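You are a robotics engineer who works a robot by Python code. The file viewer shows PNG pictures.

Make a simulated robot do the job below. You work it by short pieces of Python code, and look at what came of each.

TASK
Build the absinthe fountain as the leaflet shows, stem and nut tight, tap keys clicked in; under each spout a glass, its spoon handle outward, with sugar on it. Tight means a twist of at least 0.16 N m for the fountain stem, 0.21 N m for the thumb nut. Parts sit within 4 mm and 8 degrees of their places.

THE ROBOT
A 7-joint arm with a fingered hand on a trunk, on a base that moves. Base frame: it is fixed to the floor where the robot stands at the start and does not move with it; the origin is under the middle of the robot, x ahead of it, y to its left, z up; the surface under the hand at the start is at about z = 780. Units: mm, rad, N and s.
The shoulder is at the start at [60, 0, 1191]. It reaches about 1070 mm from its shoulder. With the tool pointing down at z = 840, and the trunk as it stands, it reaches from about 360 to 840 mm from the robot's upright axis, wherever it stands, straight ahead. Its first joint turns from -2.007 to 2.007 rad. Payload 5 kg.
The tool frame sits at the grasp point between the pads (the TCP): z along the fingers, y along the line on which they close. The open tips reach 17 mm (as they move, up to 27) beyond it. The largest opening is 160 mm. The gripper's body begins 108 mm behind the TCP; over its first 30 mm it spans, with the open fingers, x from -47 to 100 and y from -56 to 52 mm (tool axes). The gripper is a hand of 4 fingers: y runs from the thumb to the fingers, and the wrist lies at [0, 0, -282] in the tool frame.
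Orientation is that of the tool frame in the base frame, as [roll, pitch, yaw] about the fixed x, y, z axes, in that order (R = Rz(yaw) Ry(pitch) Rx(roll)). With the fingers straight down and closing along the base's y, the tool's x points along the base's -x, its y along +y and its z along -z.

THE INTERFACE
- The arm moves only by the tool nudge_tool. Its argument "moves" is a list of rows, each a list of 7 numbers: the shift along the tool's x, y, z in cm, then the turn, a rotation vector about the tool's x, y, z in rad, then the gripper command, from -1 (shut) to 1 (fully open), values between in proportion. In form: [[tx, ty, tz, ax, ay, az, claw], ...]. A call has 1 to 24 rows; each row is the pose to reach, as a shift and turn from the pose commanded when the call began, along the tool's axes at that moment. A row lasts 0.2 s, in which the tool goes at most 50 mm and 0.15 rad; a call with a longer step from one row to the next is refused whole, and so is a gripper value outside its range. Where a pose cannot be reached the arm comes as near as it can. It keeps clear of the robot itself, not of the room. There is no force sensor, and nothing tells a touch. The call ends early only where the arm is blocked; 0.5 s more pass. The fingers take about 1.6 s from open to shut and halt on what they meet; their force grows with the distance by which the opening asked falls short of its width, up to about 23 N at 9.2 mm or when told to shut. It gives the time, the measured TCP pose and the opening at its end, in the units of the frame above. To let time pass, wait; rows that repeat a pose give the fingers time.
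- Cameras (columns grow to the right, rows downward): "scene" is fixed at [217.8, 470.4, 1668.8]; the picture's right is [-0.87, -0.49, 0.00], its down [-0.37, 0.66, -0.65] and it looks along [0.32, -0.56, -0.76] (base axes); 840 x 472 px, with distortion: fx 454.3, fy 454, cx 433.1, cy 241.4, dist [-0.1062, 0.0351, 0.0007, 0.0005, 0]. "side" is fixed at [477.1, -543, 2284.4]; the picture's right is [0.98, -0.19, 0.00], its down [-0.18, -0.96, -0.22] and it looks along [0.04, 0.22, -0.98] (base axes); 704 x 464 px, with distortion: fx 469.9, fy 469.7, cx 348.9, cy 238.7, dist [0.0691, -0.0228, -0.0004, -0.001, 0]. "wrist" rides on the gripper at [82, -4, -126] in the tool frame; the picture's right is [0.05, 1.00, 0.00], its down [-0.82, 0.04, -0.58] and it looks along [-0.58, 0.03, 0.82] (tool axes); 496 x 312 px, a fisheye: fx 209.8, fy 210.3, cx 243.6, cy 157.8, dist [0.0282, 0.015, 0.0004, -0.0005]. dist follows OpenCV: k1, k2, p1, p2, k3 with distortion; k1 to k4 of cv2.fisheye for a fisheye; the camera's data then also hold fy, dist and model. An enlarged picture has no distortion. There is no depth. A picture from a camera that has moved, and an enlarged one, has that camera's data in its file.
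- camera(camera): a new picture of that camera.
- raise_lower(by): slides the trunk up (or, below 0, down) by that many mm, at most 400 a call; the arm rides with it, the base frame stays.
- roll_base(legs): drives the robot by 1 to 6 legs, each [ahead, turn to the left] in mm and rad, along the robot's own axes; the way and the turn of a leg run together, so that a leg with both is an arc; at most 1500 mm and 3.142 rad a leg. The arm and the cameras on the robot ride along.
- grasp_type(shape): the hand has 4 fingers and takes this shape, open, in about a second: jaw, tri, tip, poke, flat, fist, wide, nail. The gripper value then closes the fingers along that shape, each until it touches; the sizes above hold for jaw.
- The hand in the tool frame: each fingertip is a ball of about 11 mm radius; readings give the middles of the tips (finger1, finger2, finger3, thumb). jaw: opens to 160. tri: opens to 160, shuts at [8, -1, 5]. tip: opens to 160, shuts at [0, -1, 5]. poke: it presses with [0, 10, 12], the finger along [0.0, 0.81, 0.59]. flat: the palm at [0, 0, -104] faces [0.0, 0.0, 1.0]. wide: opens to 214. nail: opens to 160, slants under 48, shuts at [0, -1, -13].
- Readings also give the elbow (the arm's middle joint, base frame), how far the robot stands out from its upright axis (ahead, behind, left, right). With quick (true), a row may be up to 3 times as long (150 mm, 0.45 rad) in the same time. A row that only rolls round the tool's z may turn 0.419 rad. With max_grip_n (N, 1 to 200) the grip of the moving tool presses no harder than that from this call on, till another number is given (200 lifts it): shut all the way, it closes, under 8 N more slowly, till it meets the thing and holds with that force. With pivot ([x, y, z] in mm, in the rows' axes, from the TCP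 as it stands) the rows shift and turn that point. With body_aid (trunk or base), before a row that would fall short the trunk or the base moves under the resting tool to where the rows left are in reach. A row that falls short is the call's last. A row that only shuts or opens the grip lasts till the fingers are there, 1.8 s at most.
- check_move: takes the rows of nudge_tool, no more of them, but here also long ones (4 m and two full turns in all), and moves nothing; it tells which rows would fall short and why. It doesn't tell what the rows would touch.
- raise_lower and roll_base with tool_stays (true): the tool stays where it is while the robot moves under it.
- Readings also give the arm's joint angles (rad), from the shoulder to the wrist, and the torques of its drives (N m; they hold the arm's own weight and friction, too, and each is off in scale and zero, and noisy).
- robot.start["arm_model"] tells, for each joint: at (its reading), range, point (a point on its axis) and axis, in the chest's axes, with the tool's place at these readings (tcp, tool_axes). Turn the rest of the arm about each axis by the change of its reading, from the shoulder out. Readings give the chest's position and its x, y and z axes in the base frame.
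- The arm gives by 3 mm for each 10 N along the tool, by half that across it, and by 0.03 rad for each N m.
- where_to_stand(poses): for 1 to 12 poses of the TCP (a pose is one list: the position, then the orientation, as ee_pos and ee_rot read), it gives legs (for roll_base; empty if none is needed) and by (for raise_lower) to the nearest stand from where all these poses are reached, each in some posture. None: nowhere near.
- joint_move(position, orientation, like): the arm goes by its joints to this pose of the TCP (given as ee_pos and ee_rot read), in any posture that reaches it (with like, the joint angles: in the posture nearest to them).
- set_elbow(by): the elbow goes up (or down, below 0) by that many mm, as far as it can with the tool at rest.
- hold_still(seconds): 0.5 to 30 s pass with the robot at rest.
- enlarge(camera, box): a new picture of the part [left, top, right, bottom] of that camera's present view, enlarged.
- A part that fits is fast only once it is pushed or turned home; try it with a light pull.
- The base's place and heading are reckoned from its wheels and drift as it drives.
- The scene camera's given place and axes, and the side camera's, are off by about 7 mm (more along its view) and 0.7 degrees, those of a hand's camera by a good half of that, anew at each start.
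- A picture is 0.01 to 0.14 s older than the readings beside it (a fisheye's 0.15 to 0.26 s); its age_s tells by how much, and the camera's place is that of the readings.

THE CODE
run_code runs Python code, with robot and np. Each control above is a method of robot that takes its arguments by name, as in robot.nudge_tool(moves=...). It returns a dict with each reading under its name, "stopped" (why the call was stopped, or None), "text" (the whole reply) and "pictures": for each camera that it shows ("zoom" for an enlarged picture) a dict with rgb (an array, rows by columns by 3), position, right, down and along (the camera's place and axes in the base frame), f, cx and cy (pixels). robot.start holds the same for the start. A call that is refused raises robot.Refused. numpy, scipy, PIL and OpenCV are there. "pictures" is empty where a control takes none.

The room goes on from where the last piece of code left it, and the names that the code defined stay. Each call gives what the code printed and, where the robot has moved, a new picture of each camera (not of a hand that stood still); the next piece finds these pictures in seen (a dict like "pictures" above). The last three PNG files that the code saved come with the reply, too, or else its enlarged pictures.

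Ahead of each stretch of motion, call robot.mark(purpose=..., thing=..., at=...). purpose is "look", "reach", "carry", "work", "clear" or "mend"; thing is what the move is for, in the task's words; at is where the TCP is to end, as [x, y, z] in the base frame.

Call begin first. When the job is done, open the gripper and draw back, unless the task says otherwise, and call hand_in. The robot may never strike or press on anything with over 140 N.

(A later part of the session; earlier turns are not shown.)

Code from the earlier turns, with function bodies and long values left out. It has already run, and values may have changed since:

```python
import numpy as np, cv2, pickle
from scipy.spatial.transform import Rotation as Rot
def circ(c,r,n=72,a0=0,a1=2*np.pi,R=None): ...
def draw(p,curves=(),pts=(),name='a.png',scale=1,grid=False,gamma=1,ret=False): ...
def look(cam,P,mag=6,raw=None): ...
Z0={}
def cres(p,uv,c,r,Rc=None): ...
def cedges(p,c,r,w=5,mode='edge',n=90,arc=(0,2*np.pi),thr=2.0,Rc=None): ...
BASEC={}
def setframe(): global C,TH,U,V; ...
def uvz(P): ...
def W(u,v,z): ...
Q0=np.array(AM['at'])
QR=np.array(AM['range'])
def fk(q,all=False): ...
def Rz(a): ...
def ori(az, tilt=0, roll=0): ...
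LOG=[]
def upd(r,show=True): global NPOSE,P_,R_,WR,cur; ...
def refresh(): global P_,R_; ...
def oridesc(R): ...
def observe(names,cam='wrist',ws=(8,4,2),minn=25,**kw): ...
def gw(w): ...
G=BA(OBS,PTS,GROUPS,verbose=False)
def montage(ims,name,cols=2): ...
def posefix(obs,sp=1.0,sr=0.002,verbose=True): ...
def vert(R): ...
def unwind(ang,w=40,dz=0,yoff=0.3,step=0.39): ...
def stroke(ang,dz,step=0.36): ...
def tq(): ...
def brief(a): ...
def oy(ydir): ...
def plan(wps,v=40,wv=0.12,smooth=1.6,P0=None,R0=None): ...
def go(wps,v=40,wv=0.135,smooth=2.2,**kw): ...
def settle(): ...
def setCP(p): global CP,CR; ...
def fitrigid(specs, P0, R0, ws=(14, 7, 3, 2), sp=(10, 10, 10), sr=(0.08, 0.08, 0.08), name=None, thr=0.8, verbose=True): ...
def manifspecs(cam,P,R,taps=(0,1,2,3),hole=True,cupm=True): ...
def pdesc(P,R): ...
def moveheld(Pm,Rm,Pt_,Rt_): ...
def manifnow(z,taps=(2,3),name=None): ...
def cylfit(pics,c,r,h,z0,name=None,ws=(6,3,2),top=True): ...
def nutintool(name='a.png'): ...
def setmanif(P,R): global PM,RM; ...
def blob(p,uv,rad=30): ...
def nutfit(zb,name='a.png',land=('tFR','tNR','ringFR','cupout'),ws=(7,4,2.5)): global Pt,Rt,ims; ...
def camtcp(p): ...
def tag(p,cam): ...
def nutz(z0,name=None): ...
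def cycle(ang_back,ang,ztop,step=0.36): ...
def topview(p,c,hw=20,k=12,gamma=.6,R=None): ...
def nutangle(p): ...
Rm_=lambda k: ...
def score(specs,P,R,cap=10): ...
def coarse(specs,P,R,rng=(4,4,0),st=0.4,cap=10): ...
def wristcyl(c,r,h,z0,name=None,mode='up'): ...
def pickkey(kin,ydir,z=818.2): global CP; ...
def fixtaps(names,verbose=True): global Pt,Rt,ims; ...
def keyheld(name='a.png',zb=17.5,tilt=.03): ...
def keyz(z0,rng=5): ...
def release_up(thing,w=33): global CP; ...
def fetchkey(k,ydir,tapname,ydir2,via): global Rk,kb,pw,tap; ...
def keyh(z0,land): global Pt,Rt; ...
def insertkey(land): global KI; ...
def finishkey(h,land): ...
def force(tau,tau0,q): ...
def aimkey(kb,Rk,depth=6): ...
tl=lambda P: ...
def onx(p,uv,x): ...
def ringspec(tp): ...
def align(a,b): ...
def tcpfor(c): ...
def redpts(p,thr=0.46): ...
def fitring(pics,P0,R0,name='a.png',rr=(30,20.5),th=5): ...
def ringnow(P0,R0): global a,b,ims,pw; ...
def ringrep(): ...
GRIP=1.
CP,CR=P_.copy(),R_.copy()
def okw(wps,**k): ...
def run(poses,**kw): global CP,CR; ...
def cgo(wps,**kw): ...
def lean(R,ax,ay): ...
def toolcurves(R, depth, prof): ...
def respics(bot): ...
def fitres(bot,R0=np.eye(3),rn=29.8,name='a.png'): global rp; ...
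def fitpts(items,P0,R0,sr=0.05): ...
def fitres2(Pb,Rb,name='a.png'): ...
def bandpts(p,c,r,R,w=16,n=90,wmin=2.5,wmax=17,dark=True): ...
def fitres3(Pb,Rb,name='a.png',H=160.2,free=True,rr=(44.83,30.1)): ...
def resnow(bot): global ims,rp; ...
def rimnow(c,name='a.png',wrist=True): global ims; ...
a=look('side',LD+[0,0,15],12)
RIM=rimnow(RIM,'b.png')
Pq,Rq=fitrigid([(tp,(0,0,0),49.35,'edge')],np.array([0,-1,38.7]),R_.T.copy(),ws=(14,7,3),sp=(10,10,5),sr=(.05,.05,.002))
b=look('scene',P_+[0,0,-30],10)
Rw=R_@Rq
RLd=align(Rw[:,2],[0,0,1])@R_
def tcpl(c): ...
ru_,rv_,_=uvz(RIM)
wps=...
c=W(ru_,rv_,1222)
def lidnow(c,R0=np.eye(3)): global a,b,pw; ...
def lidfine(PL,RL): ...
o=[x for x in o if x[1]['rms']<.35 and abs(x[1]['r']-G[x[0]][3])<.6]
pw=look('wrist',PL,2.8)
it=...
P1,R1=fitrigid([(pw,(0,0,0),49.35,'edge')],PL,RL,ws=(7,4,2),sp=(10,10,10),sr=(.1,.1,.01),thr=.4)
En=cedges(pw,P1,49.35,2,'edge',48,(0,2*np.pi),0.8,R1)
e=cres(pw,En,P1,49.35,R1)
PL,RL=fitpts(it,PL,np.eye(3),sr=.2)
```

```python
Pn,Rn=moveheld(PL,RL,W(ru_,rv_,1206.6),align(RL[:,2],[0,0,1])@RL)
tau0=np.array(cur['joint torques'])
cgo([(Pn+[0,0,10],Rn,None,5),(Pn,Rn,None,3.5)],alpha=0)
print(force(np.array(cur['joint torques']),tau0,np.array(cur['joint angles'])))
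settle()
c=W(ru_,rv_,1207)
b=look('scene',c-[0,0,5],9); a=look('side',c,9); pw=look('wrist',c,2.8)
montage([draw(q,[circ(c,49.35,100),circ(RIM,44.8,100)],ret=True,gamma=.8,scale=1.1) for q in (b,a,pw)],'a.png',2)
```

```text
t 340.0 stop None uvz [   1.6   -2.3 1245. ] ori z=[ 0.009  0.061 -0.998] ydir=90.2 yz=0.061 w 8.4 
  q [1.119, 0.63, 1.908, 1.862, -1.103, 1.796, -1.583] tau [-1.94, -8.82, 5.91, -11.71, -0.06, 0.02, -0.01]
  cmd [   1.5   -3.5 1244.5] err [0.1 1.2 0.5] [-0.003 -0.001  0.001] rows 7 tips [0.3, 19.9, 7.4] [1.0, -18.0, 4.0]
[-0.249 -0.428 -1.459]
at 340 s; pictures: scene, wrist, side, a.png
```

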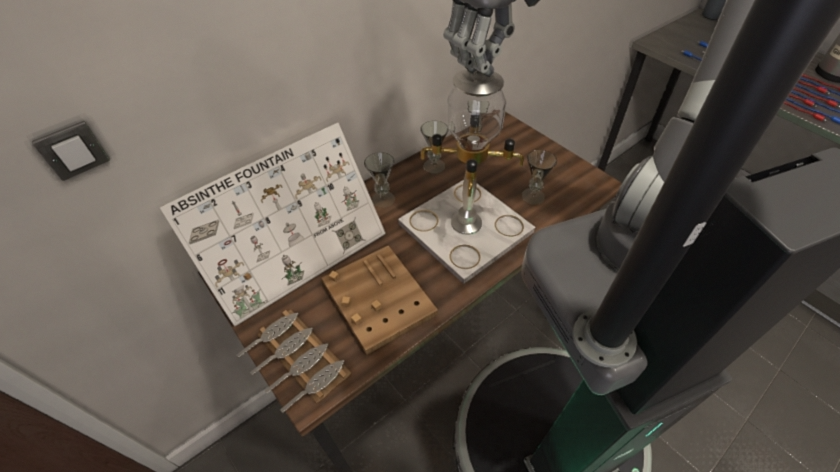

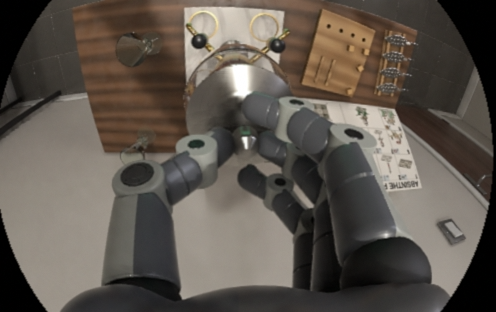

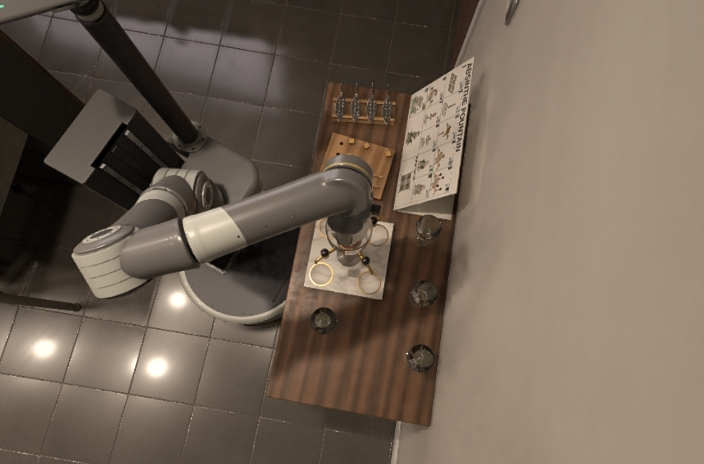

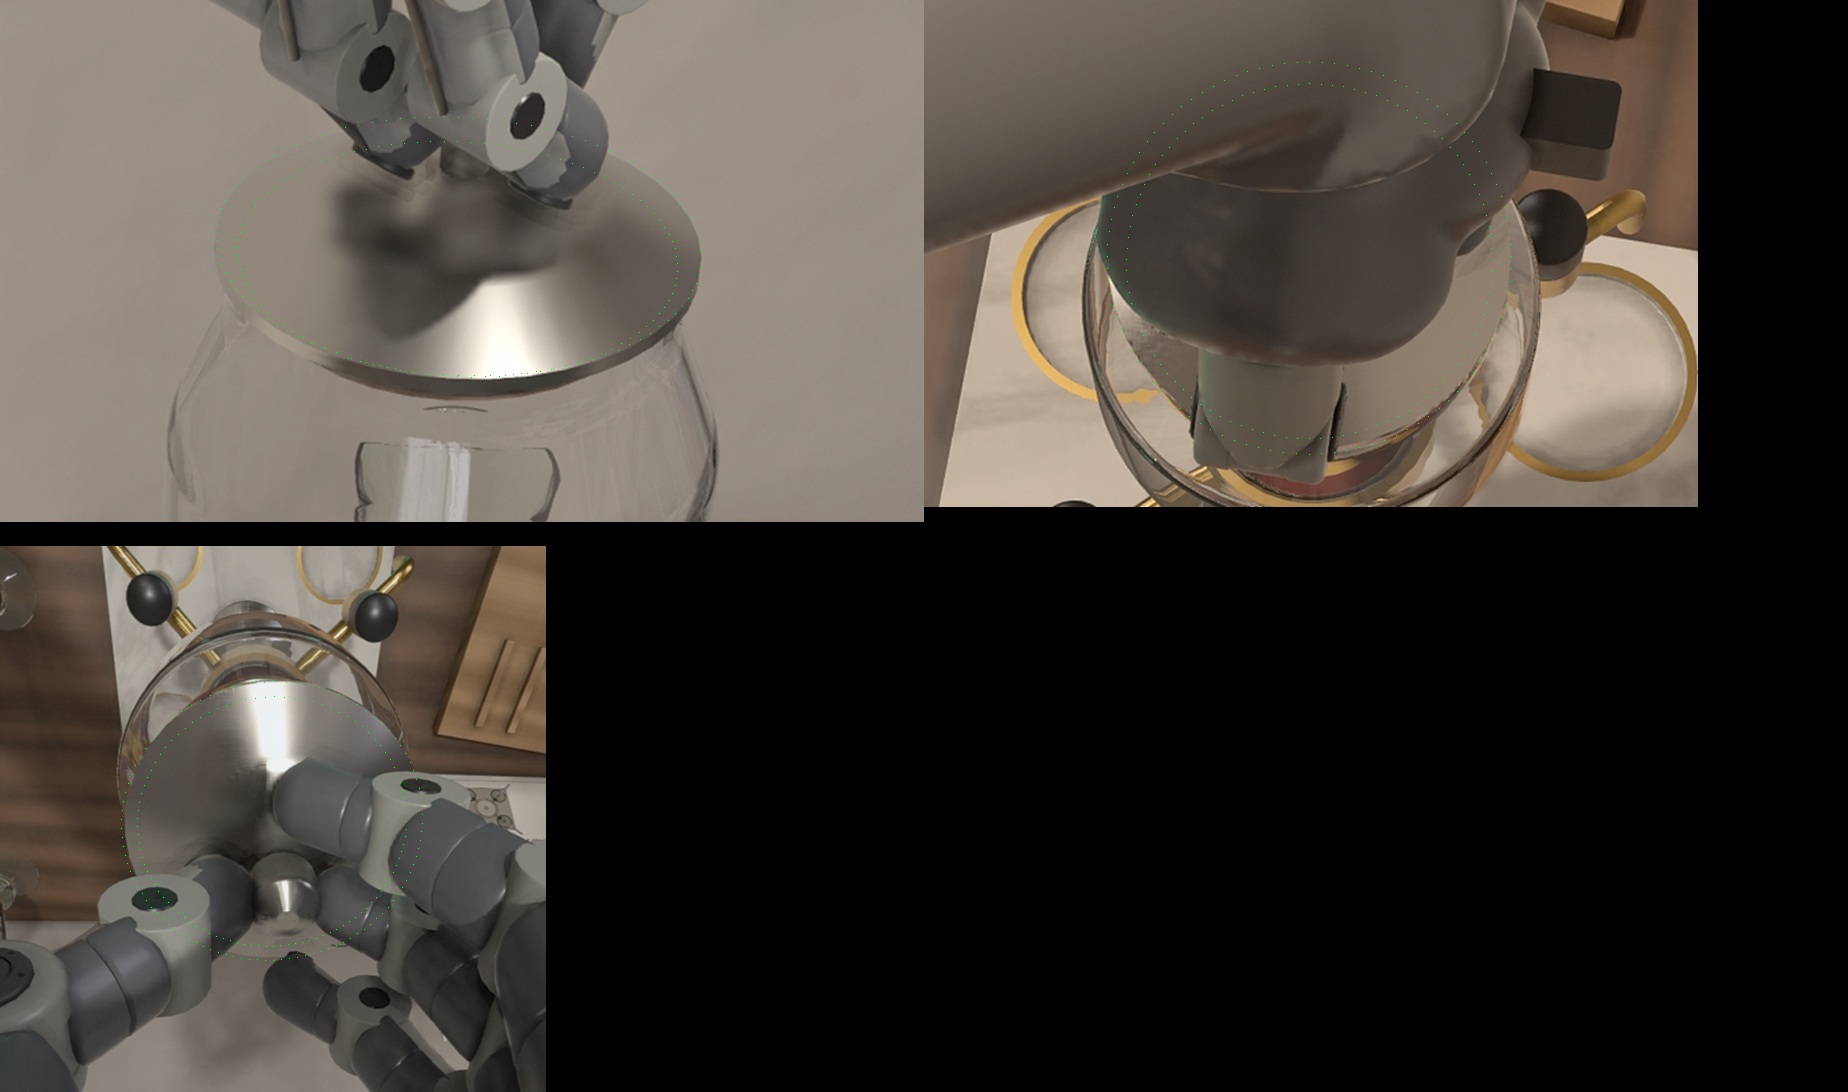

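```python
ST=(96.4,-82.9,-0.715)
b1=BASEC['s1']
def rep2w(p): return Rz(b1[2])@np.array(p,float)+[b1[0],b1[1],0]
def chestw(l=None):
    l=l or cur; return rep2w(l['chest position']),Rz(b1[2])@np.array(l['chest axes']).T
CH,CHR=chestw()
def armpts(q):
    p,r,pts,axs=fk(np.array(q),True); return CH+CHR@p,CHR@r,CH+pts@CHR.T,axs@CHR.T
p,r,pts,axs=armpts(cur['joint angles']); print(uvz(p),uvz(P_),[uvz(x).round() for x in pts],uvz(rep2w(cur['elbow'])))
def swivel(q):
    p,r,pts,axs=armpts(q); S,E,Wr=pts[1],pts[3],pts[5]; a=(Wr-S)/np.linalg.norm(Wr-S); up=np.array([0,0,1.])-a*a[2]; up/=np.linalg.norm(up); rt=np.cross(a,up); e=E-S
    return np.degrees(np.arctan2(e@rt,e@up))
last=None; DATA=[]
for l in LOG:
    if abs(l['robot x, y, heading'][0]-96)>5: continue
    q=np.array(l['joint angles'])
    if last is None or abs(q-last).max()>0.25:
        p,r,pts,axs=armpts(q); print(l['time_s'],'wr',uvz(pts[5]).round(),'el',uvz(pts[3]).round(),'sw %.0f'%swivel(q),q.round(2),l['chest position'][2]); last=q; DATA.append(q)
```

```text
[   2.01    -3.031 1245.19 ] [   1.59    -2.204 1245.1  ] [array([-409.,    4., 1091.]), array([-409.,    4., 1191.]), array([-401.,  -64., 1285.]), array([-347., -208., 1511.]), array([-228., -160., 1538.]), array([  -0.,  -20., 1526.]), array([   0.,  -16., 1456.])] [-349.66  -206.715 1511.3  ]
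9.1 wr [  -0. -156. 1312.] el [-319. -132. 1544.] sw 17 [ 0.84  0.36  0.92  2.1  -0.66  0.99 -2.22] 1191.1
12.2 wr [ 172.    9. 1257.] el [-149. -106. 1458.] sw 25 [ 0.15  0.73  0.69  1.66 -0.85  1.12 -1.47] 1191.1
13.7 wr [ 244.   11. 1216.] el [ -92.  -93. 1395.] sw 28 [ 0.03  0.94  0.62  1.37 -0.91  1.19 -1.54] 1191.1
20.8 wr [  -3.   -4. 1290.] el [-287. -129. 1535.] sw 23 [ 0.69  0.43  1.15  2.22 -0.8   0.95 -2.53] 1192.3
26.4 wr [   0.    1. 1265.] el [-270.   -3. 1554.] sw 1 [-0.27  0.26  0.07  2.22 -0.24  0.77  2.26] 1190.7
31.2 wr [  -1.   -1. 1262.] el [-263. -161. 1512.] sw 29 [ 0.67  0.55  1.16  2.23 -0.97  0.94 -2.88] 1191.0
38.2 wr [  -2.   -0. 1260.] el [-267.    2. 1553.] sw 0 [-0.32  0.27  0.01  2.23 -0.2   0.74  2.55] 1191.1
43.0 wr [  -1.   -2. 1262.] el [-264. -161. 1512.] sw 29 [ 0.67  0.55  1.16  2.23 -0.97  0.94 -2.88] 1190.4
48.6 wr [  -2.   -1. 1261.] el [-268.    2. 1553.] sw 0 [-0.32  0.27  0.    2.24 -0.2   0.74  2.55] 1190.4
53.5 wr [  -3.   -3. 1260.] el [-264. -161. 1512.] sw 29 [ 0.67  0.55  1.15  2.24 -0.98  0.93 -2.88] 1190.4
59.0 wr [  -2.   -2. 1259.] el [-266.    4. 1552.] sw -0 [-0.35  0.27 -0.03  2.24 -0.18  0.74  2.53] 1190.6
63.5 wr [  -3.   -2. 1260.] el [-265. -128. 1527.] sw 23 [ 0.58  0.47  1.02  2.24 -0.83  0.86 -2.17] 1190.2
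67.2 wr [  -2.    1. 1260.] el [-267.  -52. 1548.] sw 9 [ 0.17  0.31  0.56  2.23 -0.47  0.76 -0.23] 1190.2
74.9 wr [ -67. -379. 1150.] el [-229. -205. 1466.] sw 1 [ 0.52  0.68  0.03  1.91 -0.19  0.63  0.6 ] 1190.5
82.8 wr [  -2.    4. 1367.] el [-339.   -5. 1573.] sw 2 [-0.03  0.08  0.32  2.14 -0.33  1.08  1.32] 1192.7
95.4 wr [ -55.  286. 1148.] el [-146.   74. 1469.] sw 20 [-0.52  0.69  0.56  2.11 -0.87  0.63  0.32] 1191.2
102.9 wr [  -1.   -2. 1369.] el [-313. -201. 1507.] sw 39 [ 0.97  0.62  1.6   2.13 -1.06  1.34 -2.92] 1189.3
113.0 wr [   0.   -1. 1355.] el [-330.  -23. 1571.] sw 5 [ 0.28  0.13  0.64  2.15 -0.38  1.05  2.63] 1190.7
117.3 wr [  -1.   -1. 1360.] el [-313. -186. 1517.] sw 36 [ 0.95  0.57  1.55  2.15 -1.    1.27 -2.94] 1190.5
123.1 wr [  -2.    0. 1354.] el [-332.  -18. 1571.] sw 4 [ 0.21  0.12  0.57  2.16 -0.36  1.04  2.81] 1190.5
127.4 wr [  -2.   -0. 1359.] el [-317. -172. 1525.] sw 33 [ 0.95  0.52  1.52  2.15 -0.95  1.24 -2.96] 1190.2
133.0 wr [  -2.   -1. 1354.] el [-331.  -17. 1571.] sw 4 [ 0.18  0.11  0.53  2.16 -0.34  1.03  2.8 ] 1190.3
137.5 wr [  -1.   -2. 1359.] el [-317. -171. 1526.] sw 32 [ 0.95  0.52  1.52  2.15 -0.95  1.23 -2.97] 1191.8
142.1 wr [   1.   -1. 1353.] el [-328.  -27. 1570.] sw 5 [ 0.33  0.14  0.7   2.15 -0.39  1.04  1.25] 1191.6
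143.0 wr [   0.   -2. 1352.] el [-329.  -24. 1570.] sw 5 [ 0.27  0.13  0.63  2.15 -0.37  1.04  1.77] 1191.7
143.9 wr [   0.   -1. 1352.] el [-329.  -20. 1571.] sw 4 [ 0.21  0.12  0.56  2.15 -0.36  1.04  2.31] 1191.6
144.8 wr [  -1.   -2. 1353.] el [-330.  -17. 1571.] sw 3 [ 0.16  0.12  0.51  2.15 -0.35  1.03  2.8 ] 1191.7
147.4 wr [   1.   -0. 1360.] el [-332.  -35. 1570.] sw 7 [ 0.49  0.14  0.87  2.14 -0.43  1.06 -0.04] 1189.2
150.2 wr [   3.   -0. 1360.] el [-330.  -33. 1570.] sw 6 [ 0.43  0.14  0.81  2.13 -0.42  1.06  0.3 ] 1190.6
151.0 wr [   3.   -1. 1360.] el [-330.  -30. 1570.] sw 6 [ 0.39  0.14  0.76  2.14 -0.4   1.06  0.64] 1190.6
151.8 wr [   2.   -1. 1360.] el [-331.  -26. 1571.] sw 5 [ 0.34  0.13  0.71  2.14 -0.39  1.06  0.97] 1190.6
152.6 wr [   2.   -2. 1360.] el [-332.  -23. 1571.] sw 5 [ 0.3   0.12  0.66  2.14 -0.38  1.06  1.31] 1190.3
153.6 wr [   1.   -2. 1360.] el [-332.  -21. 1571.] sw 4 [ 0.26  0.12  0.62  2.14 -0.38  1.05  1.65] 1190.3
155.1 wr [   0.   -2. 1361.] el [-334.  -18. 1572.] sw 4 [ 0.23  0.11  0.58  2.14 -0.37  1.05  1.94] 1191.0
156.5 wr [   0.   -3. 1361.] el [-334.  -17. 1572.] sw 3 [ 0.2   0.11  0.55  2.14 -0.37  1.05  2.24] 1191.0
158.0 wr [  -0.   -2. 1360.] el [-334.  -15. 1572.] sw 3 [ 0.15  0.1   0.5   2.14 -0.36  1.06  2.73] 1190.7
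161.0 wr [   2.   -0. 1359.] el [-331.  -33. 1570.] sw 6 [ 0.44  0.14  0.82  2.14 -0.42  1.06  0.04] 1190.9
164.8 wr [   3.   -1. 1351.] el [-325.  -35. 1569.] sw 7 [ 0.4   0.16  0.78  2.15 -0.42  1.04  0.32] 1190.9
166.9 wr [   2.    1. 1352.] el [-326.  -30. 1569.] sw 6 [ 0.35  0.14  0.73  2.15 -0.4   1.03  0.67] 1190.7
181.3 wr [-107.  253. 1132.] el [-160.   76. 1481.] sw 18 [-0.55  0.64  0.53  2.29 -0.96  0.48  2.1 ] 1191.1
188.7 wr [  54.  -57. 1376.] el [-297.  -67. 1556.] sw 11 [ 0.43  0.26  0.72  1.95 -0.53  1.17  0.52] 1191.1
202.8 wr [-101.  292. 1131.] el [-110.   43. 1437.] sw 32 [-0.37  0.81  0.82  2.19 -1.29  0.74 -0.87] 1191.7
210.9 wr [  56.   54. 1373.] el [-257. -137. 1520.] sw 31 [ 0.59  0.53  1.3   1.95 -0.94  1.3  -2.11] 1191.6
221.3 wr [ -96.  331. 1132.] el [-111.   73. 1431.] sw 32 [-0.48  0.83  0.78  2.1  -1.23  0.77 -0.79] 1189.2
228.4 wr [ -53.   55. 1373.] el [-330. -184. 1522.] sw 36 [ 1.03  0.56  1.79  2.26 -0.99  1.3  -1.94] 1191.4
241.8 wr [ -92.  372. 1132.] el [ -99.   91. 1410.] sw 35 [-0.52  0.9   0.82  2.   -1.26  0.86 -0.8 ] 1191.1
249.3 wr [ -56.  -54. 1375.] el [-383. -243. 1491.] sw 45 [ 1.28  0.71  1.82  2.26 -1.15  1.43 -2.17] 1190.8
261.1 wr [   9.  357. 1127.] el [ -59.   43. 1356.] sw 45 [-0.36  1.07  0.92  1.78 -1.47  1.26 -2.01] 1191.8
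276.1 wr [ -10.  301. 1085.] el [ -47.   -4. 1333.] sw 48 [-0.23  1.13  0.94  1.93 -1.57  1.   -1.83] 1190.6
285.2 wr [ -38.  -29. 1362.] el [-352. -226. 1499.] sw 42 [ 1.15  0.66  1.72  2.24 -0.93  1.07 -1.22] 1191.0
297.6 wr [   0.   -7. 1334.] el [-302. -188. 1512.] sw 35 [ 0.91  0.58  1.47  2.17 -1.03  1.21 -1.26] 1190.9
301.6 wr [ 208. -358. 1310.] el [-179. -280. 1325.] sw 59 [ 0.65  1.18  1.17  0.98 -1.58  1.78 -3.01] 1190.1
315.3 wr [  -5.   18. 1473.] el [-318. -221. 1495.] sw 48 [ 1.    0.7   1.87  1.98 -1.28  1.76 -1.74] 1191.2
326.9 wr [  88. -374. 1148.] el [-284. -354. 1279.] sw 62 [ 0.99  1.3   1.16  1.5  -1.65  1.43 -1.93] 1192.0
337.8 wr [   7.  -42. 1542.] el [-346. -216. 1506.] sw 49 [ 1.12  0.65  1.9   1.8  -1.08  1.85 -1.64] 1190.7
at 340 s; pictures: none, as the robot has not moved
```

```python
def jac(q):
    p,r,pts,axs=fk(q,True); return np.vstack([np.cross(axs,p-pts).T,300*axs.T])
def nullv(q): return np.linalg.svd(jac(q))[2][-1]
Qd=np.array(DATA); Nn=np.array([nullv(q) for q in Qd]); Nn*=np.sign(Nn[:,2:3])
mid_=QR.mean(1); rg=(QR[:,1]-QR[:,0])/2
for name,g in dict(quad=lambda q:(q-mid_)/rg**2,quadQ0=lambda q:(q-Q0),quad1=lambda q:(q-mid_)).items():
    print(name,np.round([n@g(q)/np.linalg.norm(g(q)) for n,q in zip(Nn,Qd)],2))
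A=np.hstack([Nn*Qd,-Nn]); 
from scipy.optimize import lsq_linear
s=lsq_linear(np.vstack([A,np.r_[np.ones(7),np.zeros(7)]*10,np.hstack([np.eye(7),np.zeros((7,7))])*.02,np.hstack([np.zeros((7,7)),np.eye(7)])*.002]),np.r_[np.zeros(len(A)),70,np.ones(7)*.02,np.zeros(7)],bounds=(np.r_[np.zeros(7)+.05,-np.ones(7)*50],np.ones(14)*50))
WQ=s.x[:7]; CQ=s.x[7:]/WQ; print(WQ.round(2),CQ.round(2),(A@s.x).round(2))
def ikn(P,R,q0,it=60):
    Pl=CHR.T@(np.array(P)-CH); Rl=CHR.T@R; q=np.array(q0,float)
    for k in range(it):
        p,r=fk(q); e=np.r_[Pl-p,300*Rot.from_matrix(Rl@r.T).as_rotvec()]; J=jac(q)
        Jp=J.T@np.linalg.inv(J@J.T+4*np.eye(6)); n=np.linalg.svd(J)[2][-1]
        pen=np.clip(q-(QR[:,1]-.15),0,None)-np.clip(QR[:,0]+.15-q,0,None)
        dq=Jp@e-n*(n@(WQ*(q-CQ)+30*pen))/((n*n)@(WQ+30*(pen!=0)))*.5
        dq*=min(1,.25/(abs(dq).max()+1e-9)); q=np.clip(q+dq,QR[:,0],QR[:,1])
        if abs(dq).max()<2e-3: break
    p,r=fk(q); return q,np.linalg.norm(np.r_[Pl-p,300*Rot.from_matrix(Rl@r.T).as_rotvec()])
er=[]
for q in Qd:
    p,r,_,_=armpts(q); q2,e=ikn(p,r,q); er.append(swivel(q2)-swivel(q))
print(np.round(er))
```

```text
quad [ 0.12  0.19  0.32  0.02  0.04  0.04  0.04  0.04  0.04  0.04  0.04  0.05  0.08  0.22  0.05  0.08 -0.03  0.17 -0.05  0.15 -0.07  0.14 -0.07  0.17  0.16  0.14
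  0.13  0.19  0.18  0.18  0.17  0.16  0.15  0.15  0.14  0.12  0.18  0.17  0.17  0.17  0.2   0.13  0.08  0.12 -0.16  0.17 -0.07  0.39  0.4  -0.06  0.07  0.6
  0.04  0.74 -0.07]
quadQ0 [-0.02  0.    0.02 -0.01 -0.04 -0.01 -0.02 -0.01 -0.02 -0.01 -0.03  0.   -0.03  0.18 -0.2   0.09  0.3  -0.    0.22 -0.03  0.15 -0.04  0.15 -0.02 -0.03 -0.04
 -0.04  0.01 -0.   -0.02 -0.03 -0.04 -0.05 -0.05 -0.06 -0.06 -0.01 -0.01 -0.02  0.21  0.06 -0.    0.39  0.01  0.31  0.03  0.38  0.19  0.16  0.42  0.5   0.72
  0.6   0.82  0.58]
quad1 [ 0.17  0.3   0.34  0.1   0.19  0.12  0.19  0.12  0.19  0.12  0.18  0.14  0.31  0.48  0.14  0.47  0.11  0.3   0.07  0.26  0.04  0.24  0.04  0.39  0.33  0.28
  0.24  0.45  0.45  0.43  0.4   0.36  0.33  0.29  0.26  0.22  0.44  0.44  0.42  0.55  0.49  0.47  0.25  0.46 -0.01  0.51  0.11  0.55  0.61  0.12  0.34  0.6
  0.31  0.77  0.17]
[0.05 0.09 0.05 6.66 0.05 0.05 0.05] [-1.3  -0.2   2.58 -0.03 -1.76  1.72 -2.96] [-0.   -0.02 -0.03 -0.01 -0.01 -0.01 -0.   -0.01 -0.   -0.01 -0.01 -0.01 -0.    0.01 -0.03  0.   -0.    0.01 -0.01  0.   -0.01  0.   -0.01  0.01  0.    0.
 -0.    0.01  0.01  0.01  0.    0.    0.   -0.   -0.   -0.    0.01  0.01  0.01  0.04  0.01 -0.01  0.   -0.01 -0.   -0.01  0.   -0.    0.    0.02  0.02  0.
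  0.01  0.03  0.  ]
[  3.  13.  21.   6.   1.   3.   1.   3.   1.   2.   1.   3.   1.  -6.   2.  -4.   9.  -1.  11.  -0.  13.  -0.  13.  -1.  -0.  -0.   0.  -1.  -1.  -1.  -1.
  -0.  -0.   0.   0.   0.  -1.  -1.  -1. -26.  -2.   8.  -3.   9.   2.   8.  -1.   1.  -2. -18. -25.   8.  -7. -20.  -2.]
at 340 s; pictures: none, as the robot has not moved
```

```python
from scipy.spatial.transform import Slerp
def ikp(P,R,q0,Wt=np.ones(7),kc=0.0,it=25):
    Pl=CHR.T@(np.array(P)-CH); Rl=CHR.T@R; q=np.array(q0,float)
    if kc: n=nullv(q); q=q-n*(n@((q-mid_)/rg**2))*kc
    for k in range(it):
        p,r=fk(q); e=np.r_[Pl-p,300*Rot.from_matrix(Rl@r.T).as_rotvec()]
        if np.linalg.norm(e)<.3: break
        J=jac(q); w=1/Wt.copy()
        for _ in range(2):
            dq=w*(J.T@np.linalg.solve((J*w)@J.T+1*np.eye(6),e))
            bad=((q+dq>QR[:,1])|(q+dq<QR[:,0]))&(w>0)
            if not bad.any(): break
            w[bad]=0
        dq*=min(1,.3/(abs(dq).max()+1e-9)); q=np.clip(q+dq,QR[:,0],QR[:,1])
    p,r=fk(q); return q,np.linalg.norm(np.r_[Pl-p,300*Rot.from_matrix(Rl@r.T).as_rotvec()])
pairs=[(a_,b_) for a_,b_ in zip(Qd[:-1],Qd[1:]) if abs(a_[6]-b_[6])<2.3 and abs(a_-b_)[:6].max()>.2]
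def pred(a_,b_,**k):
    p0,r0,_,_=armpts(a_); p1,r1,_,_=armpts(b_); sl=Slerp([0,1],Rot.from_matrix([r0,r1])); q=a_; n=max(4,int(np.linalg.norm(p1-p0)/35))
    for t in np.linspace(0,1,n+1)[1:]: q,e=ikp(p0+t*(p1-p0),sl(t).as_matrix(),q,**k)
    return swivel(q)-swivel(b_)
print([round(swivel(b_)-swivel(a_)) for a_,b_ in pairs])
for kc in (0,.05,.15): print(kc,[round(pred(a_,b_,kc=kc)) for a_,b_ in pairs])
```

```text
[8, 2, -5, -13, -8, 1, 18, 12, -7, 22, -1, 0, 4, 0, 10, -1, 4, -6, -7, 24, -11, 14, -14]
0 [0, 0, -1, 0, -1, -1, 1, -3, 4, 3, -3, 3, -13, 2, -14, 3, 0, 0, 0, 7, 0, -3, 6]
0.05 [0, 0, -1, 0, -2, -1, 1, -4, 2, 2, -4, 2, -13, 1, -14, 1, -2, -3, 0, 5, -7, -7, 0]
0.15 [-1, -1, -3, 0, -3, -1, 0, -5, 0, 0, -5, 0, -14, 1, -14, -1, -4, -8, 0, 1, -18, -14, -10]
at 340 s; pictures: none, as the robot has not moved
```

```python
def caps(a,b,ra,rb=None,st=10):
    a,b=np.array(a,float),np.array(b,float); n=max(2,int(np.linalg.norm(b-a)/st)+1); t=np.linspace(0,1,n)[:,None]
    return np.c_[a+t*(b-a),ra+t*((rb or ra)-ra)]
def handsph(w,shape='jaw'):
    f=w/160; o={}
    th=[(0,-35,-112),(0,-(58+12*f),-59),(0,-(w/2+11+18*(1-f)-10*f),-18),(0,-(w/2+12),4)]
    o['thumb']=np.vstack([caps(th[0],th[1],22,19),caps(th[1],th[2],17,15),caps(th[2],th[3],14,12),[[0,-(w/2+14),13,8]]])
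    for x in (30,0,-30):
        if shape!='jaw' and x: fi=[(x,40,-108),(x,78,-66),(x,103,-36),(x,123,-13)]
        else: fi=[(x,40,-108),(x,58+16*f,-58),(x,w/2+11+18*(1-f)-8*f,-17),(x,w/2+11,6)]
        o['f%d'%x]=np.vstack([caps(fi[0],fi[1],16,15),caps(fi[1],fi[2],14,13),caps(fi[2],fi[3],12.5,12),[[x,fi[3][1]+2,fi[3][2]+8,8]]])
    o['palm']=np.array([[x,y,z,24] for x in (-25,0,25) for y in (-33,0,30) for z in (-127,-150)],float)
    o['cam']=np.vstack([caps((45,-4,-135),(85,-4,-135),12),[[92,-4,-133,22]],caps((45,-4,-165),(92,-4,-158),5)])
    o['box']=np.array([[-54,0,-148,19.]])
    o['wrist']=np.vstack([caps((0,0,-180),(0,0,-250),42,48,20),[[0,0,-282,64]]])
    return o
def sd_cyl(P,c,r,z0,z1):
    d=np.linalg.norm(P[:,:2]-c,axis=1)-r; h=np.maximum(z0-P[:,2],P[:,2]-z1); return np.where((d>0)&(h>0),np.hypot(d,h),np.maximum(d,h))
def sd_box(P,lo,hi):
    d=np.maximum(np.array(lo)-P,P-np.array(hi)); return np.linalg.norm(np.maximum(d,0),axis=1)+np.minimum(d.max(1),0)
def sd_seg(P,a,b,r):
    a,b=np.array(a,float),np.array(b,float); t=np.clip((P-a)@(b-a)/((b-a)@(b-a)),0,1); return np.linalg.norm(P-a-t[:,None]*(b-a),axis=1)-r
def sd_poly(Q,poly):
    poly=np.array(poly,float); d=np.full(len(Q),1e9); ins=np.zeros(len(Q),bool)
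    for a,b in zip(poly,np.roll(poly,-1,0)):
        t=np.clip((Q-a)@(b-a)/((b-a)@(b-a)),0,1); d=np.minimum(d,np.linalg.norm(Q-a-t[:,None]*(b-a),axis=1))
        ins^=((a[1]>Q[:,1])!=(b[1]>Q[:,1]))&(Q[:,0]<(b[0]-a[0])*(Q[:,1]-a[1])/(b[1]-a[1]+1e-12)+a[0])
    return np.where(ins,-d,d)
GPROF=[(-1,0),(32,0),(32,3),(8,7),(8,30),(20,40),(20,53),(13,62),(38.6,135),(-1,135)]
def sd_rev(P,c,prof): return sd_poly(np.c_[np.linalg.norm(P[:,:2]-c[:2],axis=1),P[:,2]-c[2]],prof)
GL={k:np.r_[uvz(G[k][:3])[:2],780.] for k in ('gA','gB','gC','gD')}
SPN={}
DG={'FL':np.array([1,1])/2**.5,'FR':np.array([1,-1])/2**.5,'NL':np.array([-1,1])/2**.5,'NR':np.array([-1,-1])/2**.5}
def envd(P,skip=()):
    o={'table':sd_box(P,(-174,-470,740),(327,600,780)),'wall':327-P[:,0],'plinth':sd_box(P,(-125,-125,770),(125,125,799.5)),'tray':sd_box(P,(-125,205,770),(92,410,801)),'sugar':sd_box(P,(-68,318,800),(82,391,817)),'rack':sd_box(P,(-150,440,770),(70,625,806))}
    o['stem']=sd_rev(P,np.array([.5,0,0]),[(-1,799),(36,799),(36,806),(22,812),(17,840),(17,1018),(35,1020),(35,1056),(57.5,1098),(57.5,1165),(49.5,1207),(12,1228),(12,1255),(-1,1255)])
    for k,d in DG.items():
        a=lambda r,z:(d[0]*r,d[1]*r,z)
        o['tap'+k]=np.minimum.reduce([sd_seg(P,a(30,1036),a(104,1034),4.5),sd_seg(P,a(104,1034),a(110.6,1027),4.5),sd_seg(P,a(110.6,1027),a(110.6,1004),4.2),sd_seg(P,a(78.4,1030),a(78.4,1060),11.5)])
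    d2=sd_poly(P[:,[0,2]],[(116,780),(269,1046),(276,1046),(314,780)]); h=np.maximum(175-P[:,1],P[:,1]-596)
    o['leaflet']=np.where((d2>0)&(h>0),np.hypot(d2,h),np.maximum(d2,h))
    for k,c in GL.items(): o[k]=sd_rev(P,c,GPROF)
    for k,(a,b) in SPN.items(): o['spoon'+k]=sd_seg(P,a,b,6)
    o['chest']=sd_box(P,(-560,-120,940),(-250,135,1100))
    return {k:v for k,v in o.items() if k not in skip}
def UV(Pw): return (np.atleast_2d(Pw)-W(0,0,0))@Rz(TH)
def clear(P,R,w,q=None,shape='jaw',skip=(),held=None):
    parts={k:np.c_[UV(P+s[:,:3]@R.T),s[:,3]] for k,s in handsph(w,shape).items()}
    if held is not None: parts['held']=np.c_[UV(P+held[:,:3]@R.T),held[:,3]]
    if q is not None:
        _,_,pts,_=armpts(q); parts['fore']=caps(UV(pts[5])[0],UV(pts[3])[0],50,62,25); parts['upper']=caps(UV(pts[3])[0],UV(pts[2])[0],68,65,40)
    S=np.vstack(list(parts.values())); lab=np.concatenate([[k]*len(v) for k,v in parts.items()]); o={}
    for k,d in envd(S[:,:3],skip).items():
        d=d-S[:,3]
        if k=='chest': d=np.where(lab=='upper',1e3,d)
        for pn in parts:
            m=d[lab==pn].min()
            if m<60: o[(pn,k)]=m
    return o
def sim(wps,q0=None,P0=None,R0=None,w0=None,shape='jaw',skip=(),held=None,lim=25,verbose=True,ign=()):
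    global GRIP
    q=np.array(cur['joint angles'] if q0 is None else q0); g0=GRIP
    if w0 is not None: GRIP=gw(w0)
    ps=plan(wps,40,.135,2.2,CP if P0 is None else P0,CR if R0 is None else R0); GRIP=g0; worst={}; emax=0; marg=9; qs=[]
    for i,(P,R,g) in enumerate(ps):
        q,e=ikp(P,R,q); emax=max(emax,e); qs.append(q); marg=min(marg,np.minimum(q-QR[:,0],QR[:,1]-q).min())
        for k,v in clear(P,R,max((g+1)*80,HOLDW),q,shape,skip,held).items():
            if k not in ign and v<worst.get(k,(1e9,))[0]: worst[k]=(v,i)
    bad=sorted([(round(v[0]),v[1],'%s/%s'%k) for k,v in worst.items() if v[0]<lim])
    if verbose: print('rows',len(ps),'ikerr %.1f'%emax,'margin %.2f'%marg,'q',q.round(2),'sw %.0f'%swivel(q),bad[:8])
    return dict(q=q,P=ps[-1][0],R=ps[-1][1],w=(ps[-1][2]+1)*80,err=emax,marg=marg,bad=bad,n=len(ps),qs=np.array(qs),minc=bad[0][0] if bad else lim)
HOLDW=0
print(GL)
b=look('scene',W(0,0,930),3.2); b2=look('scene',W(-78,78,1020),10); a=look('side',W(0,0,900),5)
cs=[]
for k,d in DG.items(): cs.append(np.array([W(d[0]*r,d[1]*r,z) for r,z in [(r,1036-(r-30)/37) for r in np.arange(30,104,2)]+[(110.6,z) for z in np.arange(1001,1028,2)]+[(78.4,z) for z in np.arange(1018,1072,3)]]))
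cs+=[circ(W(*(d*110.6),931.3),38.4,60) for d in DG.values()]
montage([draw(q,cs,ret=True,gamma=.8,scale=1.1) for q in (b,b2,a)]+[draw(Z0[('gA','scene')],[circ(W(*GL['gA'])+[0,0,h],r,60) for r,h in GPROF[1:-1]],ret=True,gamma=.8,scale=1.1)],'a.png',2)
```

```text
{'gA': array([225.407, 102.192, 780.   ]), 'gB': array([240.791, -97.11 , 780.   ]), 'gC': array([ 254.051, -280.334,  780.   ]), 'gD': array([ -35.604, -225.392,  780.   ])}
at 340 s; pictures: a.png
```

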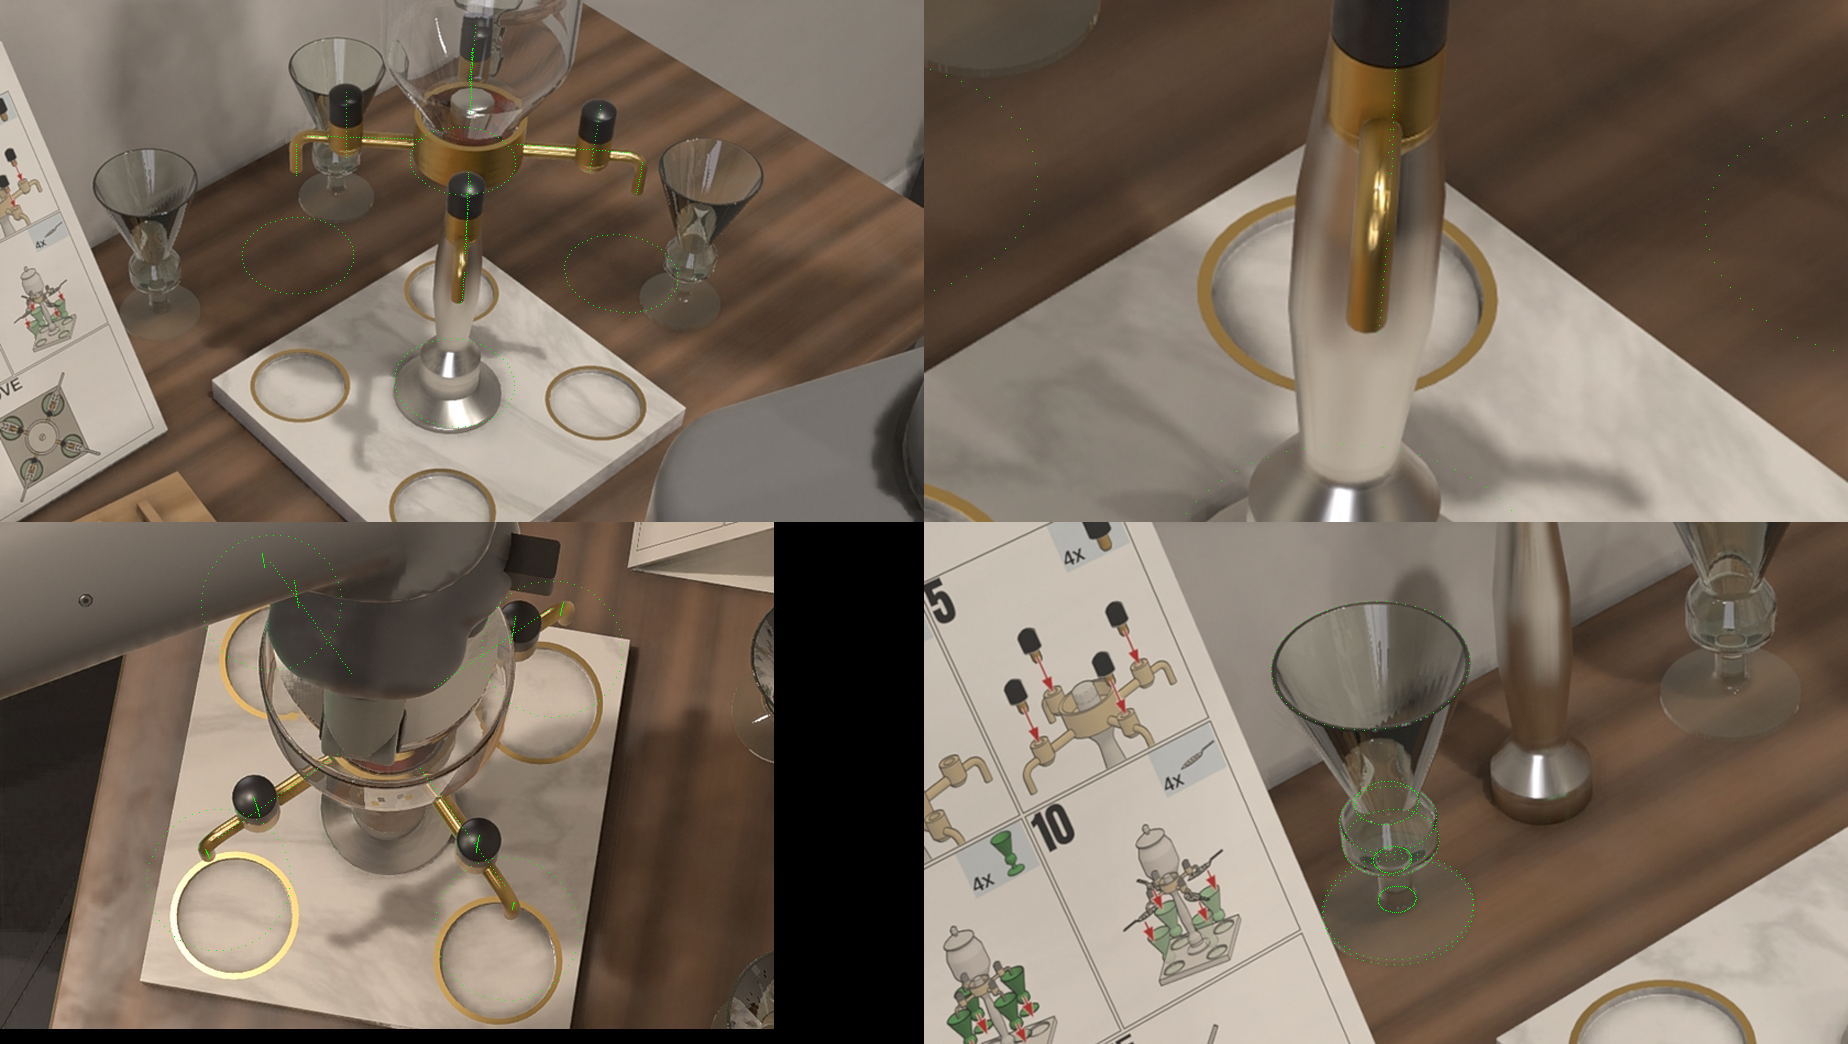

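```python
RING={k:uvz(G['ring'+k][:3]) for k in DG}; print(RING)
def gpose(c,az,t,roll,h=108):
    R=ori(az,t,roll); return W(c[0],c[1],c[2]+h)-R@np.array([0,-1,5.]),R
qnow=np.array(cur['joint angles'])
def static(P,R,w,skip,shape='jaw'):
    best=[]
    for q7 in (-2,0,2):
        q0=np.array([.6,.8,.9,1.9,-1.1,1.0,q7]); q=q0
        p0,r0,_,_=armpts(q0); sl=Slerp([0,1],Rot.from_matrix([r0,R]))
        for t in np.linspace(0,1,8)[1:]: q,e=ikp(p0+t*(P-p0),sl(t).as_matrix(),q)
        if e<1 and not any(abs(q-b[0]).max()<1.5 for b in best):
            c=clear(P,R,w,q,shape,skip); k=min(c,key=c.get) if c else None
            best.append((q,c[k] if k else 60,k,np.minimum(q-QR[:,0],QR[:,1]-q).min()))
    return best
def table(c,skip,ts=(45,),w=105):
    for t in ts:
      for roll in (0,180):
        L=[]
        for az in range(-120,121,15):
            P,R=gpose(c,az,t,roll)
            c0=clear(P,R,w,None,'jaw',skip)
            if c0 and min(c0.values())<6: continue
            for q,cl,k,m in static(P,R,w,skip):
                if cl>6: L.append('%d:c%.0f q7=%.1f m%.2f'%(az,cl,q[6],m))
        print('  t',t,'roll',roll,' | '.join(L))
import time; t0=time.time()
for k in GL: print(k); table(GL[k],(k,))
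print(time.time()-t0)
```

```text
{'FL': array([ 78.316,  78.285, 799.345]), 'FR': array([ 78.348, -78.314, 799.345]), 'NL': array([-78.345,  78.343, 799.345]), 'NR': array([-78.319, -78.314, 799.345])}
gA
  t 45 roll 0 75:c8 q7=-2.9 m0.12 | 75:c8 q7=2.9 m0.10
  t 45 roll 180 75:c22 q7=-0.3 m0.96 | 90:c17 q7=-0.5 m1.18
gB
  t 45 roll 0 15:c12 q7=-1.2 m0.57 | 15:c12 q7=0.1 m0.03 | 15:c12 q7=3.0 m0.02 | 30:c41 q7=-1.8 m0.69 | 30:c41 q7=-0.3 m0.42 | 30:c41 q7=3.0 m0.05 | 45:c28 q7=-2.5 m0.49 | 45:c28 q7=2.9 m0.11 | 60:c19 q7=-3.0 m0.01 | 60:c19 q7=2.9 m0.05
  t 45 roll 180 -75:c13 q7=2.9 m0.11 | -60:c16 q7=2.8 m0.24 | 15:c14 q7=-3.0 m0.00 | 15:c14 q7=1.4 m0.57 | 15:c14 q7=2.8 m0.19 | 30:c21 q7=0.9 m0.69 | 45:c12 q7=-0.2 m0.86 | 60:c7 q7=-0.4 m1.06 | 75:c6 q7=-0.6 m1.23
gC
  t 45 roll 0 -30:c8 q7=0.4 m0.32 | -15:c21 q7=-0.8 m0.71 | -15:c21 q7=0.3 m0.15 | -15:c21 q7=3.0 m0.01 | 0:c37 q7=-1.0 m0.78 | 0:c37 q7=-0.0 m0.29 | 0:c37 q7=3.0 m0.00 | 15:c43 q7=-2.0 m0.90 | 15:c43 q7=3.0 m0.04 | 30:c27 q7=-2.6 m0.38 | 30:c27 q7=3.0 m0.04 | 45:c15 q7=-3.0 m0.04 | 45:c15 q7=2.9 m0.10
  t 45 roll 180 -45:c15 q7=-2.6 m0.36 | -45:c15 q7=2.9 m0.09 | -30:c27 q7=-2.6 m0.29 | -30:c23 q7=2.0 m0.71 | -15:c43 q7=-2.6 m0.03 | -15:c43 q7=1.7 m0.71 | -15:c43 q7=2.9 m0.07 | 0:c37 q7=-2.9 m0.08 | 0:c37 q7=1.4 m0.78 | 0:c37 q7=2.7 m0.31 | 15:c21 q7=-3.0 m0.05 | 15:c21 q7=0.8 m0.91 | 30:c8 q7=-3.0 m0.01 | 30:c8 q7=0.3 m0.99
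gD
  t 45 roll 0 0:c41 q7=-1.4 m0.01 | 0:c41 q7=-1.5 m0.00 | 0:c41 q7=3.0 m0.01 | 15:c60 q7=-1.7 m0.14 | 15:c60 q7=2.9 m0.11 | 30:c60 q7=-2.6 m0.23 | 30:c60 q7=-0.4 m0.13 | 30:c60 q7=2.9 m0.06 | 45:c60 q7=-2.9 m0.10 | 45:c60 q7=2.7 m0.28 | 60:c60 q7=2.5 m0.49 | 75:c60 q7=2.3 m0.70 | 90:c60 q7=2.1 m0.86 | 105:c60 q7=1.6 m1.00 | 120:c60 q7=1.4 m1.09
  t 45 roll 180 0:c43 q7=1.1 m0.02 | 15:c60 q7=0.7 m0.14 | 30:c60 q7=0.2 m0.29 | 45:c60 q7=-0.7 m0.44 | 60:c60 q7=-0.9 m0.60 | 75:c60 q7=-1.0 m0.75 | 90:c60 q7=-1.2 m0.89 | 105:c60 q7=-1.4 m1.01 | 120:c60 q7=-1.6 m1.10
4.8048694133758545
at 340 s; pictures: none, as the robot has not moved
```

```python
for k in DG: print(k); table(np.r_[RING[k][:2],797],('gA','gB','gC','gD'),w=100)
print('gA alone'); table(GL['gA'],('gA','gB','gC','gD'),ts=(30,45,60))
```

```text
FL
  t 45 roll 0 -120:c21 q7=0.7 m1.01 | -105:c43 q7=0.7 m1.00 | -90:c41 q7=0.7 m0.84 | -75:c34 q7=0.7 m0.67 | -60:c24 q7=0.8 m0.50 | -45:c20 q7=0.8 m0.34 | -30:c10 q7=0.8 m0.20
  t 45 roll 180 -120:c25 q7=-2.4 m0.61 | -120:c25 q7=2.9 m0.12 | -105:c25 q7=-2.4 m0.59 | -105:c25 q7=2.9 m0.14 | -90:c24 q7=-2.4 m0.59 | -90:c24 q7=2.8 m0.17 | -75:c17 q7=-2.4 m0.60 | -75:c17 q7=3.0 m0.04 | -60:c16 q7=-2.4 m0.50 | -60:c16 q7=3.0 m0.05 | -45:c14 q7=-2.3 m0.34 | -45:c14 q7=2.4 m0.10 | -30:c6 q7=-2.3 m0.19 | -30:c6 q7=2.0 m0.19
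FR
  t 45 roll 0 30:c6 q7=-1.6 m0.21 | 30:c6 q7=-0.2 m0.03 | 30:c6 q7=2.9 m0.09 | 45:c14 q7=-2.4 m0.35 | 45:c14 q7=-0.4 m0.29 | 45:c14 q7=3.0 m0.01 | 60:c16 q7=-2.9 m0.15 | 60:c16 q7=2.9 m0.09 | 75:c17 q7=2.7 m0.32 | 90:c28 q7=2.4 m0.55 | 105:c44 q7=1.9 m1.01 | 120:c48 q7=1.7 m1.16
  t 45 roll 180 45:c11 q7=-0.4 m0.35 | 45:c11 q7=0.9 m0.35 | 60:c17 q7=-0.5 m0.52 | 75:c22 q7=-0.7 m0.68 | 90:c24 q7=-0.9 m0.85 | 105:c25 q7=-1.1 m1.02 | 120:c25 q7=-1.3 m1.17
NL
  t 45 roll 0 -120:c17 q7=1.1 m0.63 | -105:c18 q7=1.1 m0.53 | -90:c28 q7=1.1 m0.41 | -75:c44 q7=1.1 m0.28 | -60:c48 q7=1.1 m0.15
  t 45 roll 180 -120:c17 q7=-2.0 m0.62 | -120:c17 q7=2.9 m0.07 | -105:c22 q7=-2.0 m0.53 | -105:c22 q7=2.9 m0.03 | -90:c24 q7=-2.0 m0.41 | -75:c25 q7=-2.0 m0.28 | -60:c25 q7=-2.0 m0.14 | -60:c25 q7=1.2 m0.14 | -45:c25 q7=-2.0 m0.00
NR
  t 45 roll 0 45:c41 q7=-2.5 m0.02 | 45:c41 q7=2.9 m0.02 | 60:c48 q7=-3.0 m0.04 | 60:c48 q7=-0.8 m0.16 | 60:c48 q7=2.7 m0.16 | 75:c48 q7=2.5 m0.30 | 90:c48 q7=2.4 m0.42 | 105:c35 q7=1.8 m0.54 | 120:c25 q7=1.7 m0.64
  t 45 roll 180 45:c25 q7=-0.6 m0.02 | 45:c25 q7=0.7 m0.02 | 60:c25 q7=-0.7 m0.16 | 75:c25 q7=-0.9 m0.30 | 90:c24 q7=-1.0 m0.43 | 105:c18 q7=-1.1 m0.54 | 120:c17 q7=-1.2 m0.64
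gA alone
  t 30 roll 0 75:c21 q7=-2.7 m0.32 | 90:c18 q7=-3.0 m0.00 | 90:c18 q7=3.0 m0.00
  t 30 roll 180 75:c11 q7=0.0 m0.97 | 90:c17 q7=-0.3 m1.13
  t 45 roll 0 75:c25 q7=-2.9 m0.12 | 75:c25 q7=2.9 m0.10 | 90:c18 q7=2.8 m0.24
  t 45 roll 180 75:c22 q7=-0.3 m0.96 | 90:c17 q7=-0.5 m1.18
  t 60 roll 0 75:c28 q7=-3.0 m0.03 | 75:c28 q7=-0.2 m0.20 | 75:c28 q7=2.8 m0.24 | 90:c18 q7=2.5 m0.48
  t 60 roll 180 75:c23 q7=-0.6 m1.00 | 90:c17 q7=-0.8 m1.25
at 340 s; pictures: none, as the robot has not moved
```

```python
def table2(c,skip,azs,ts,w=100,rolls=(0,180)):
    for t in ts:
      for roll in rolls:
        for az in azs:
            P,R=gpose(c,az,t,roll)
            for q,cl,k,m in static(P,R,w,skip):
                if m>.1: print('t',t,'roll',roll,'az',az,'c%.0f'%cl,k,q.round(1),'sw %.0f'%swivel(q),'m%.2f'%m)
table2(np.r_[RING['FL'][:2],797],('gA',),(120,135,150),(45,55))
```

```text
t 45 roll 0 az 120 c6 ('f-30', 'stem') [ 0.2  1.   0.5  1.6 -0.2  1.4  2. ] sw 25 m0.97
t 45 roll 0 az 135 c14 ('f-30', 'stem') [ 0.1  1.1  0.5  1.4 -0.4  1.6  1.8] sw 26 m1.13
t 45 roll 0 az 150 c0 ('fore', 'stem') [ 0.   1.1  0.5  1.3 -0.6  1.8  1.6] sw 26 m1.07
t 45 roll 180 az 120 c4 ('cam', 'tapFL') [ 0.4  1.1  0.8  1.6 -0.4  1.4 -1. ] sw 39 m0.98
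t 45 roll 180 az 135 c11 ('cam', 'tapFL') [ 0.2  1.1  0.7  1.4 -0.6  1.6 -1.2] sw 38 m1.13
t 45 roll 180 az 150 c5 ('fore', 'stem') [ 0.1  1.2  0.7  1.3 -0.8  1.8 -1.4] sw 36 m1.05
t 55 roll 0 az 120 c6 ('f-30', 'stem') [ 0.2  1.1  0.5  1.5 -0.2  1.6  1.8] sw 24 m1.09
t 55 roll 0 az 135 c12 ('cam', 'gB') [ 0.1  1.2  0.5  1.3 -0.4  1.8  1.7] sw 24 m1.04
t 55 roll 0 az 150 c-18 ('wrist', 'wall') [-0.   1.2  0.4  1.1 -0.6  2.1  1.4] sw 23 m0.78
t 55 roll 180 az 120 c12 ('thumb', 'stem') [ 0.4  1.2  0.7  1.5 -0.4  1.5 -1.1] sw 40 m1.09
t 55 roll 180 az 135 c18 ('wrist', 'wall') [ 0.2  1.2  0.7  1.3 -0.6  1.8 -1.3] sw 38 m1.05
t 55 roll 180 az 150 c-19 ('wrist', 'wall') [ 0.   1.3  0.6  1.1 -0.8  2.1 -1.6] sw 35 m0.77
at 340 s; pictures: none, as the robot has not moved
```

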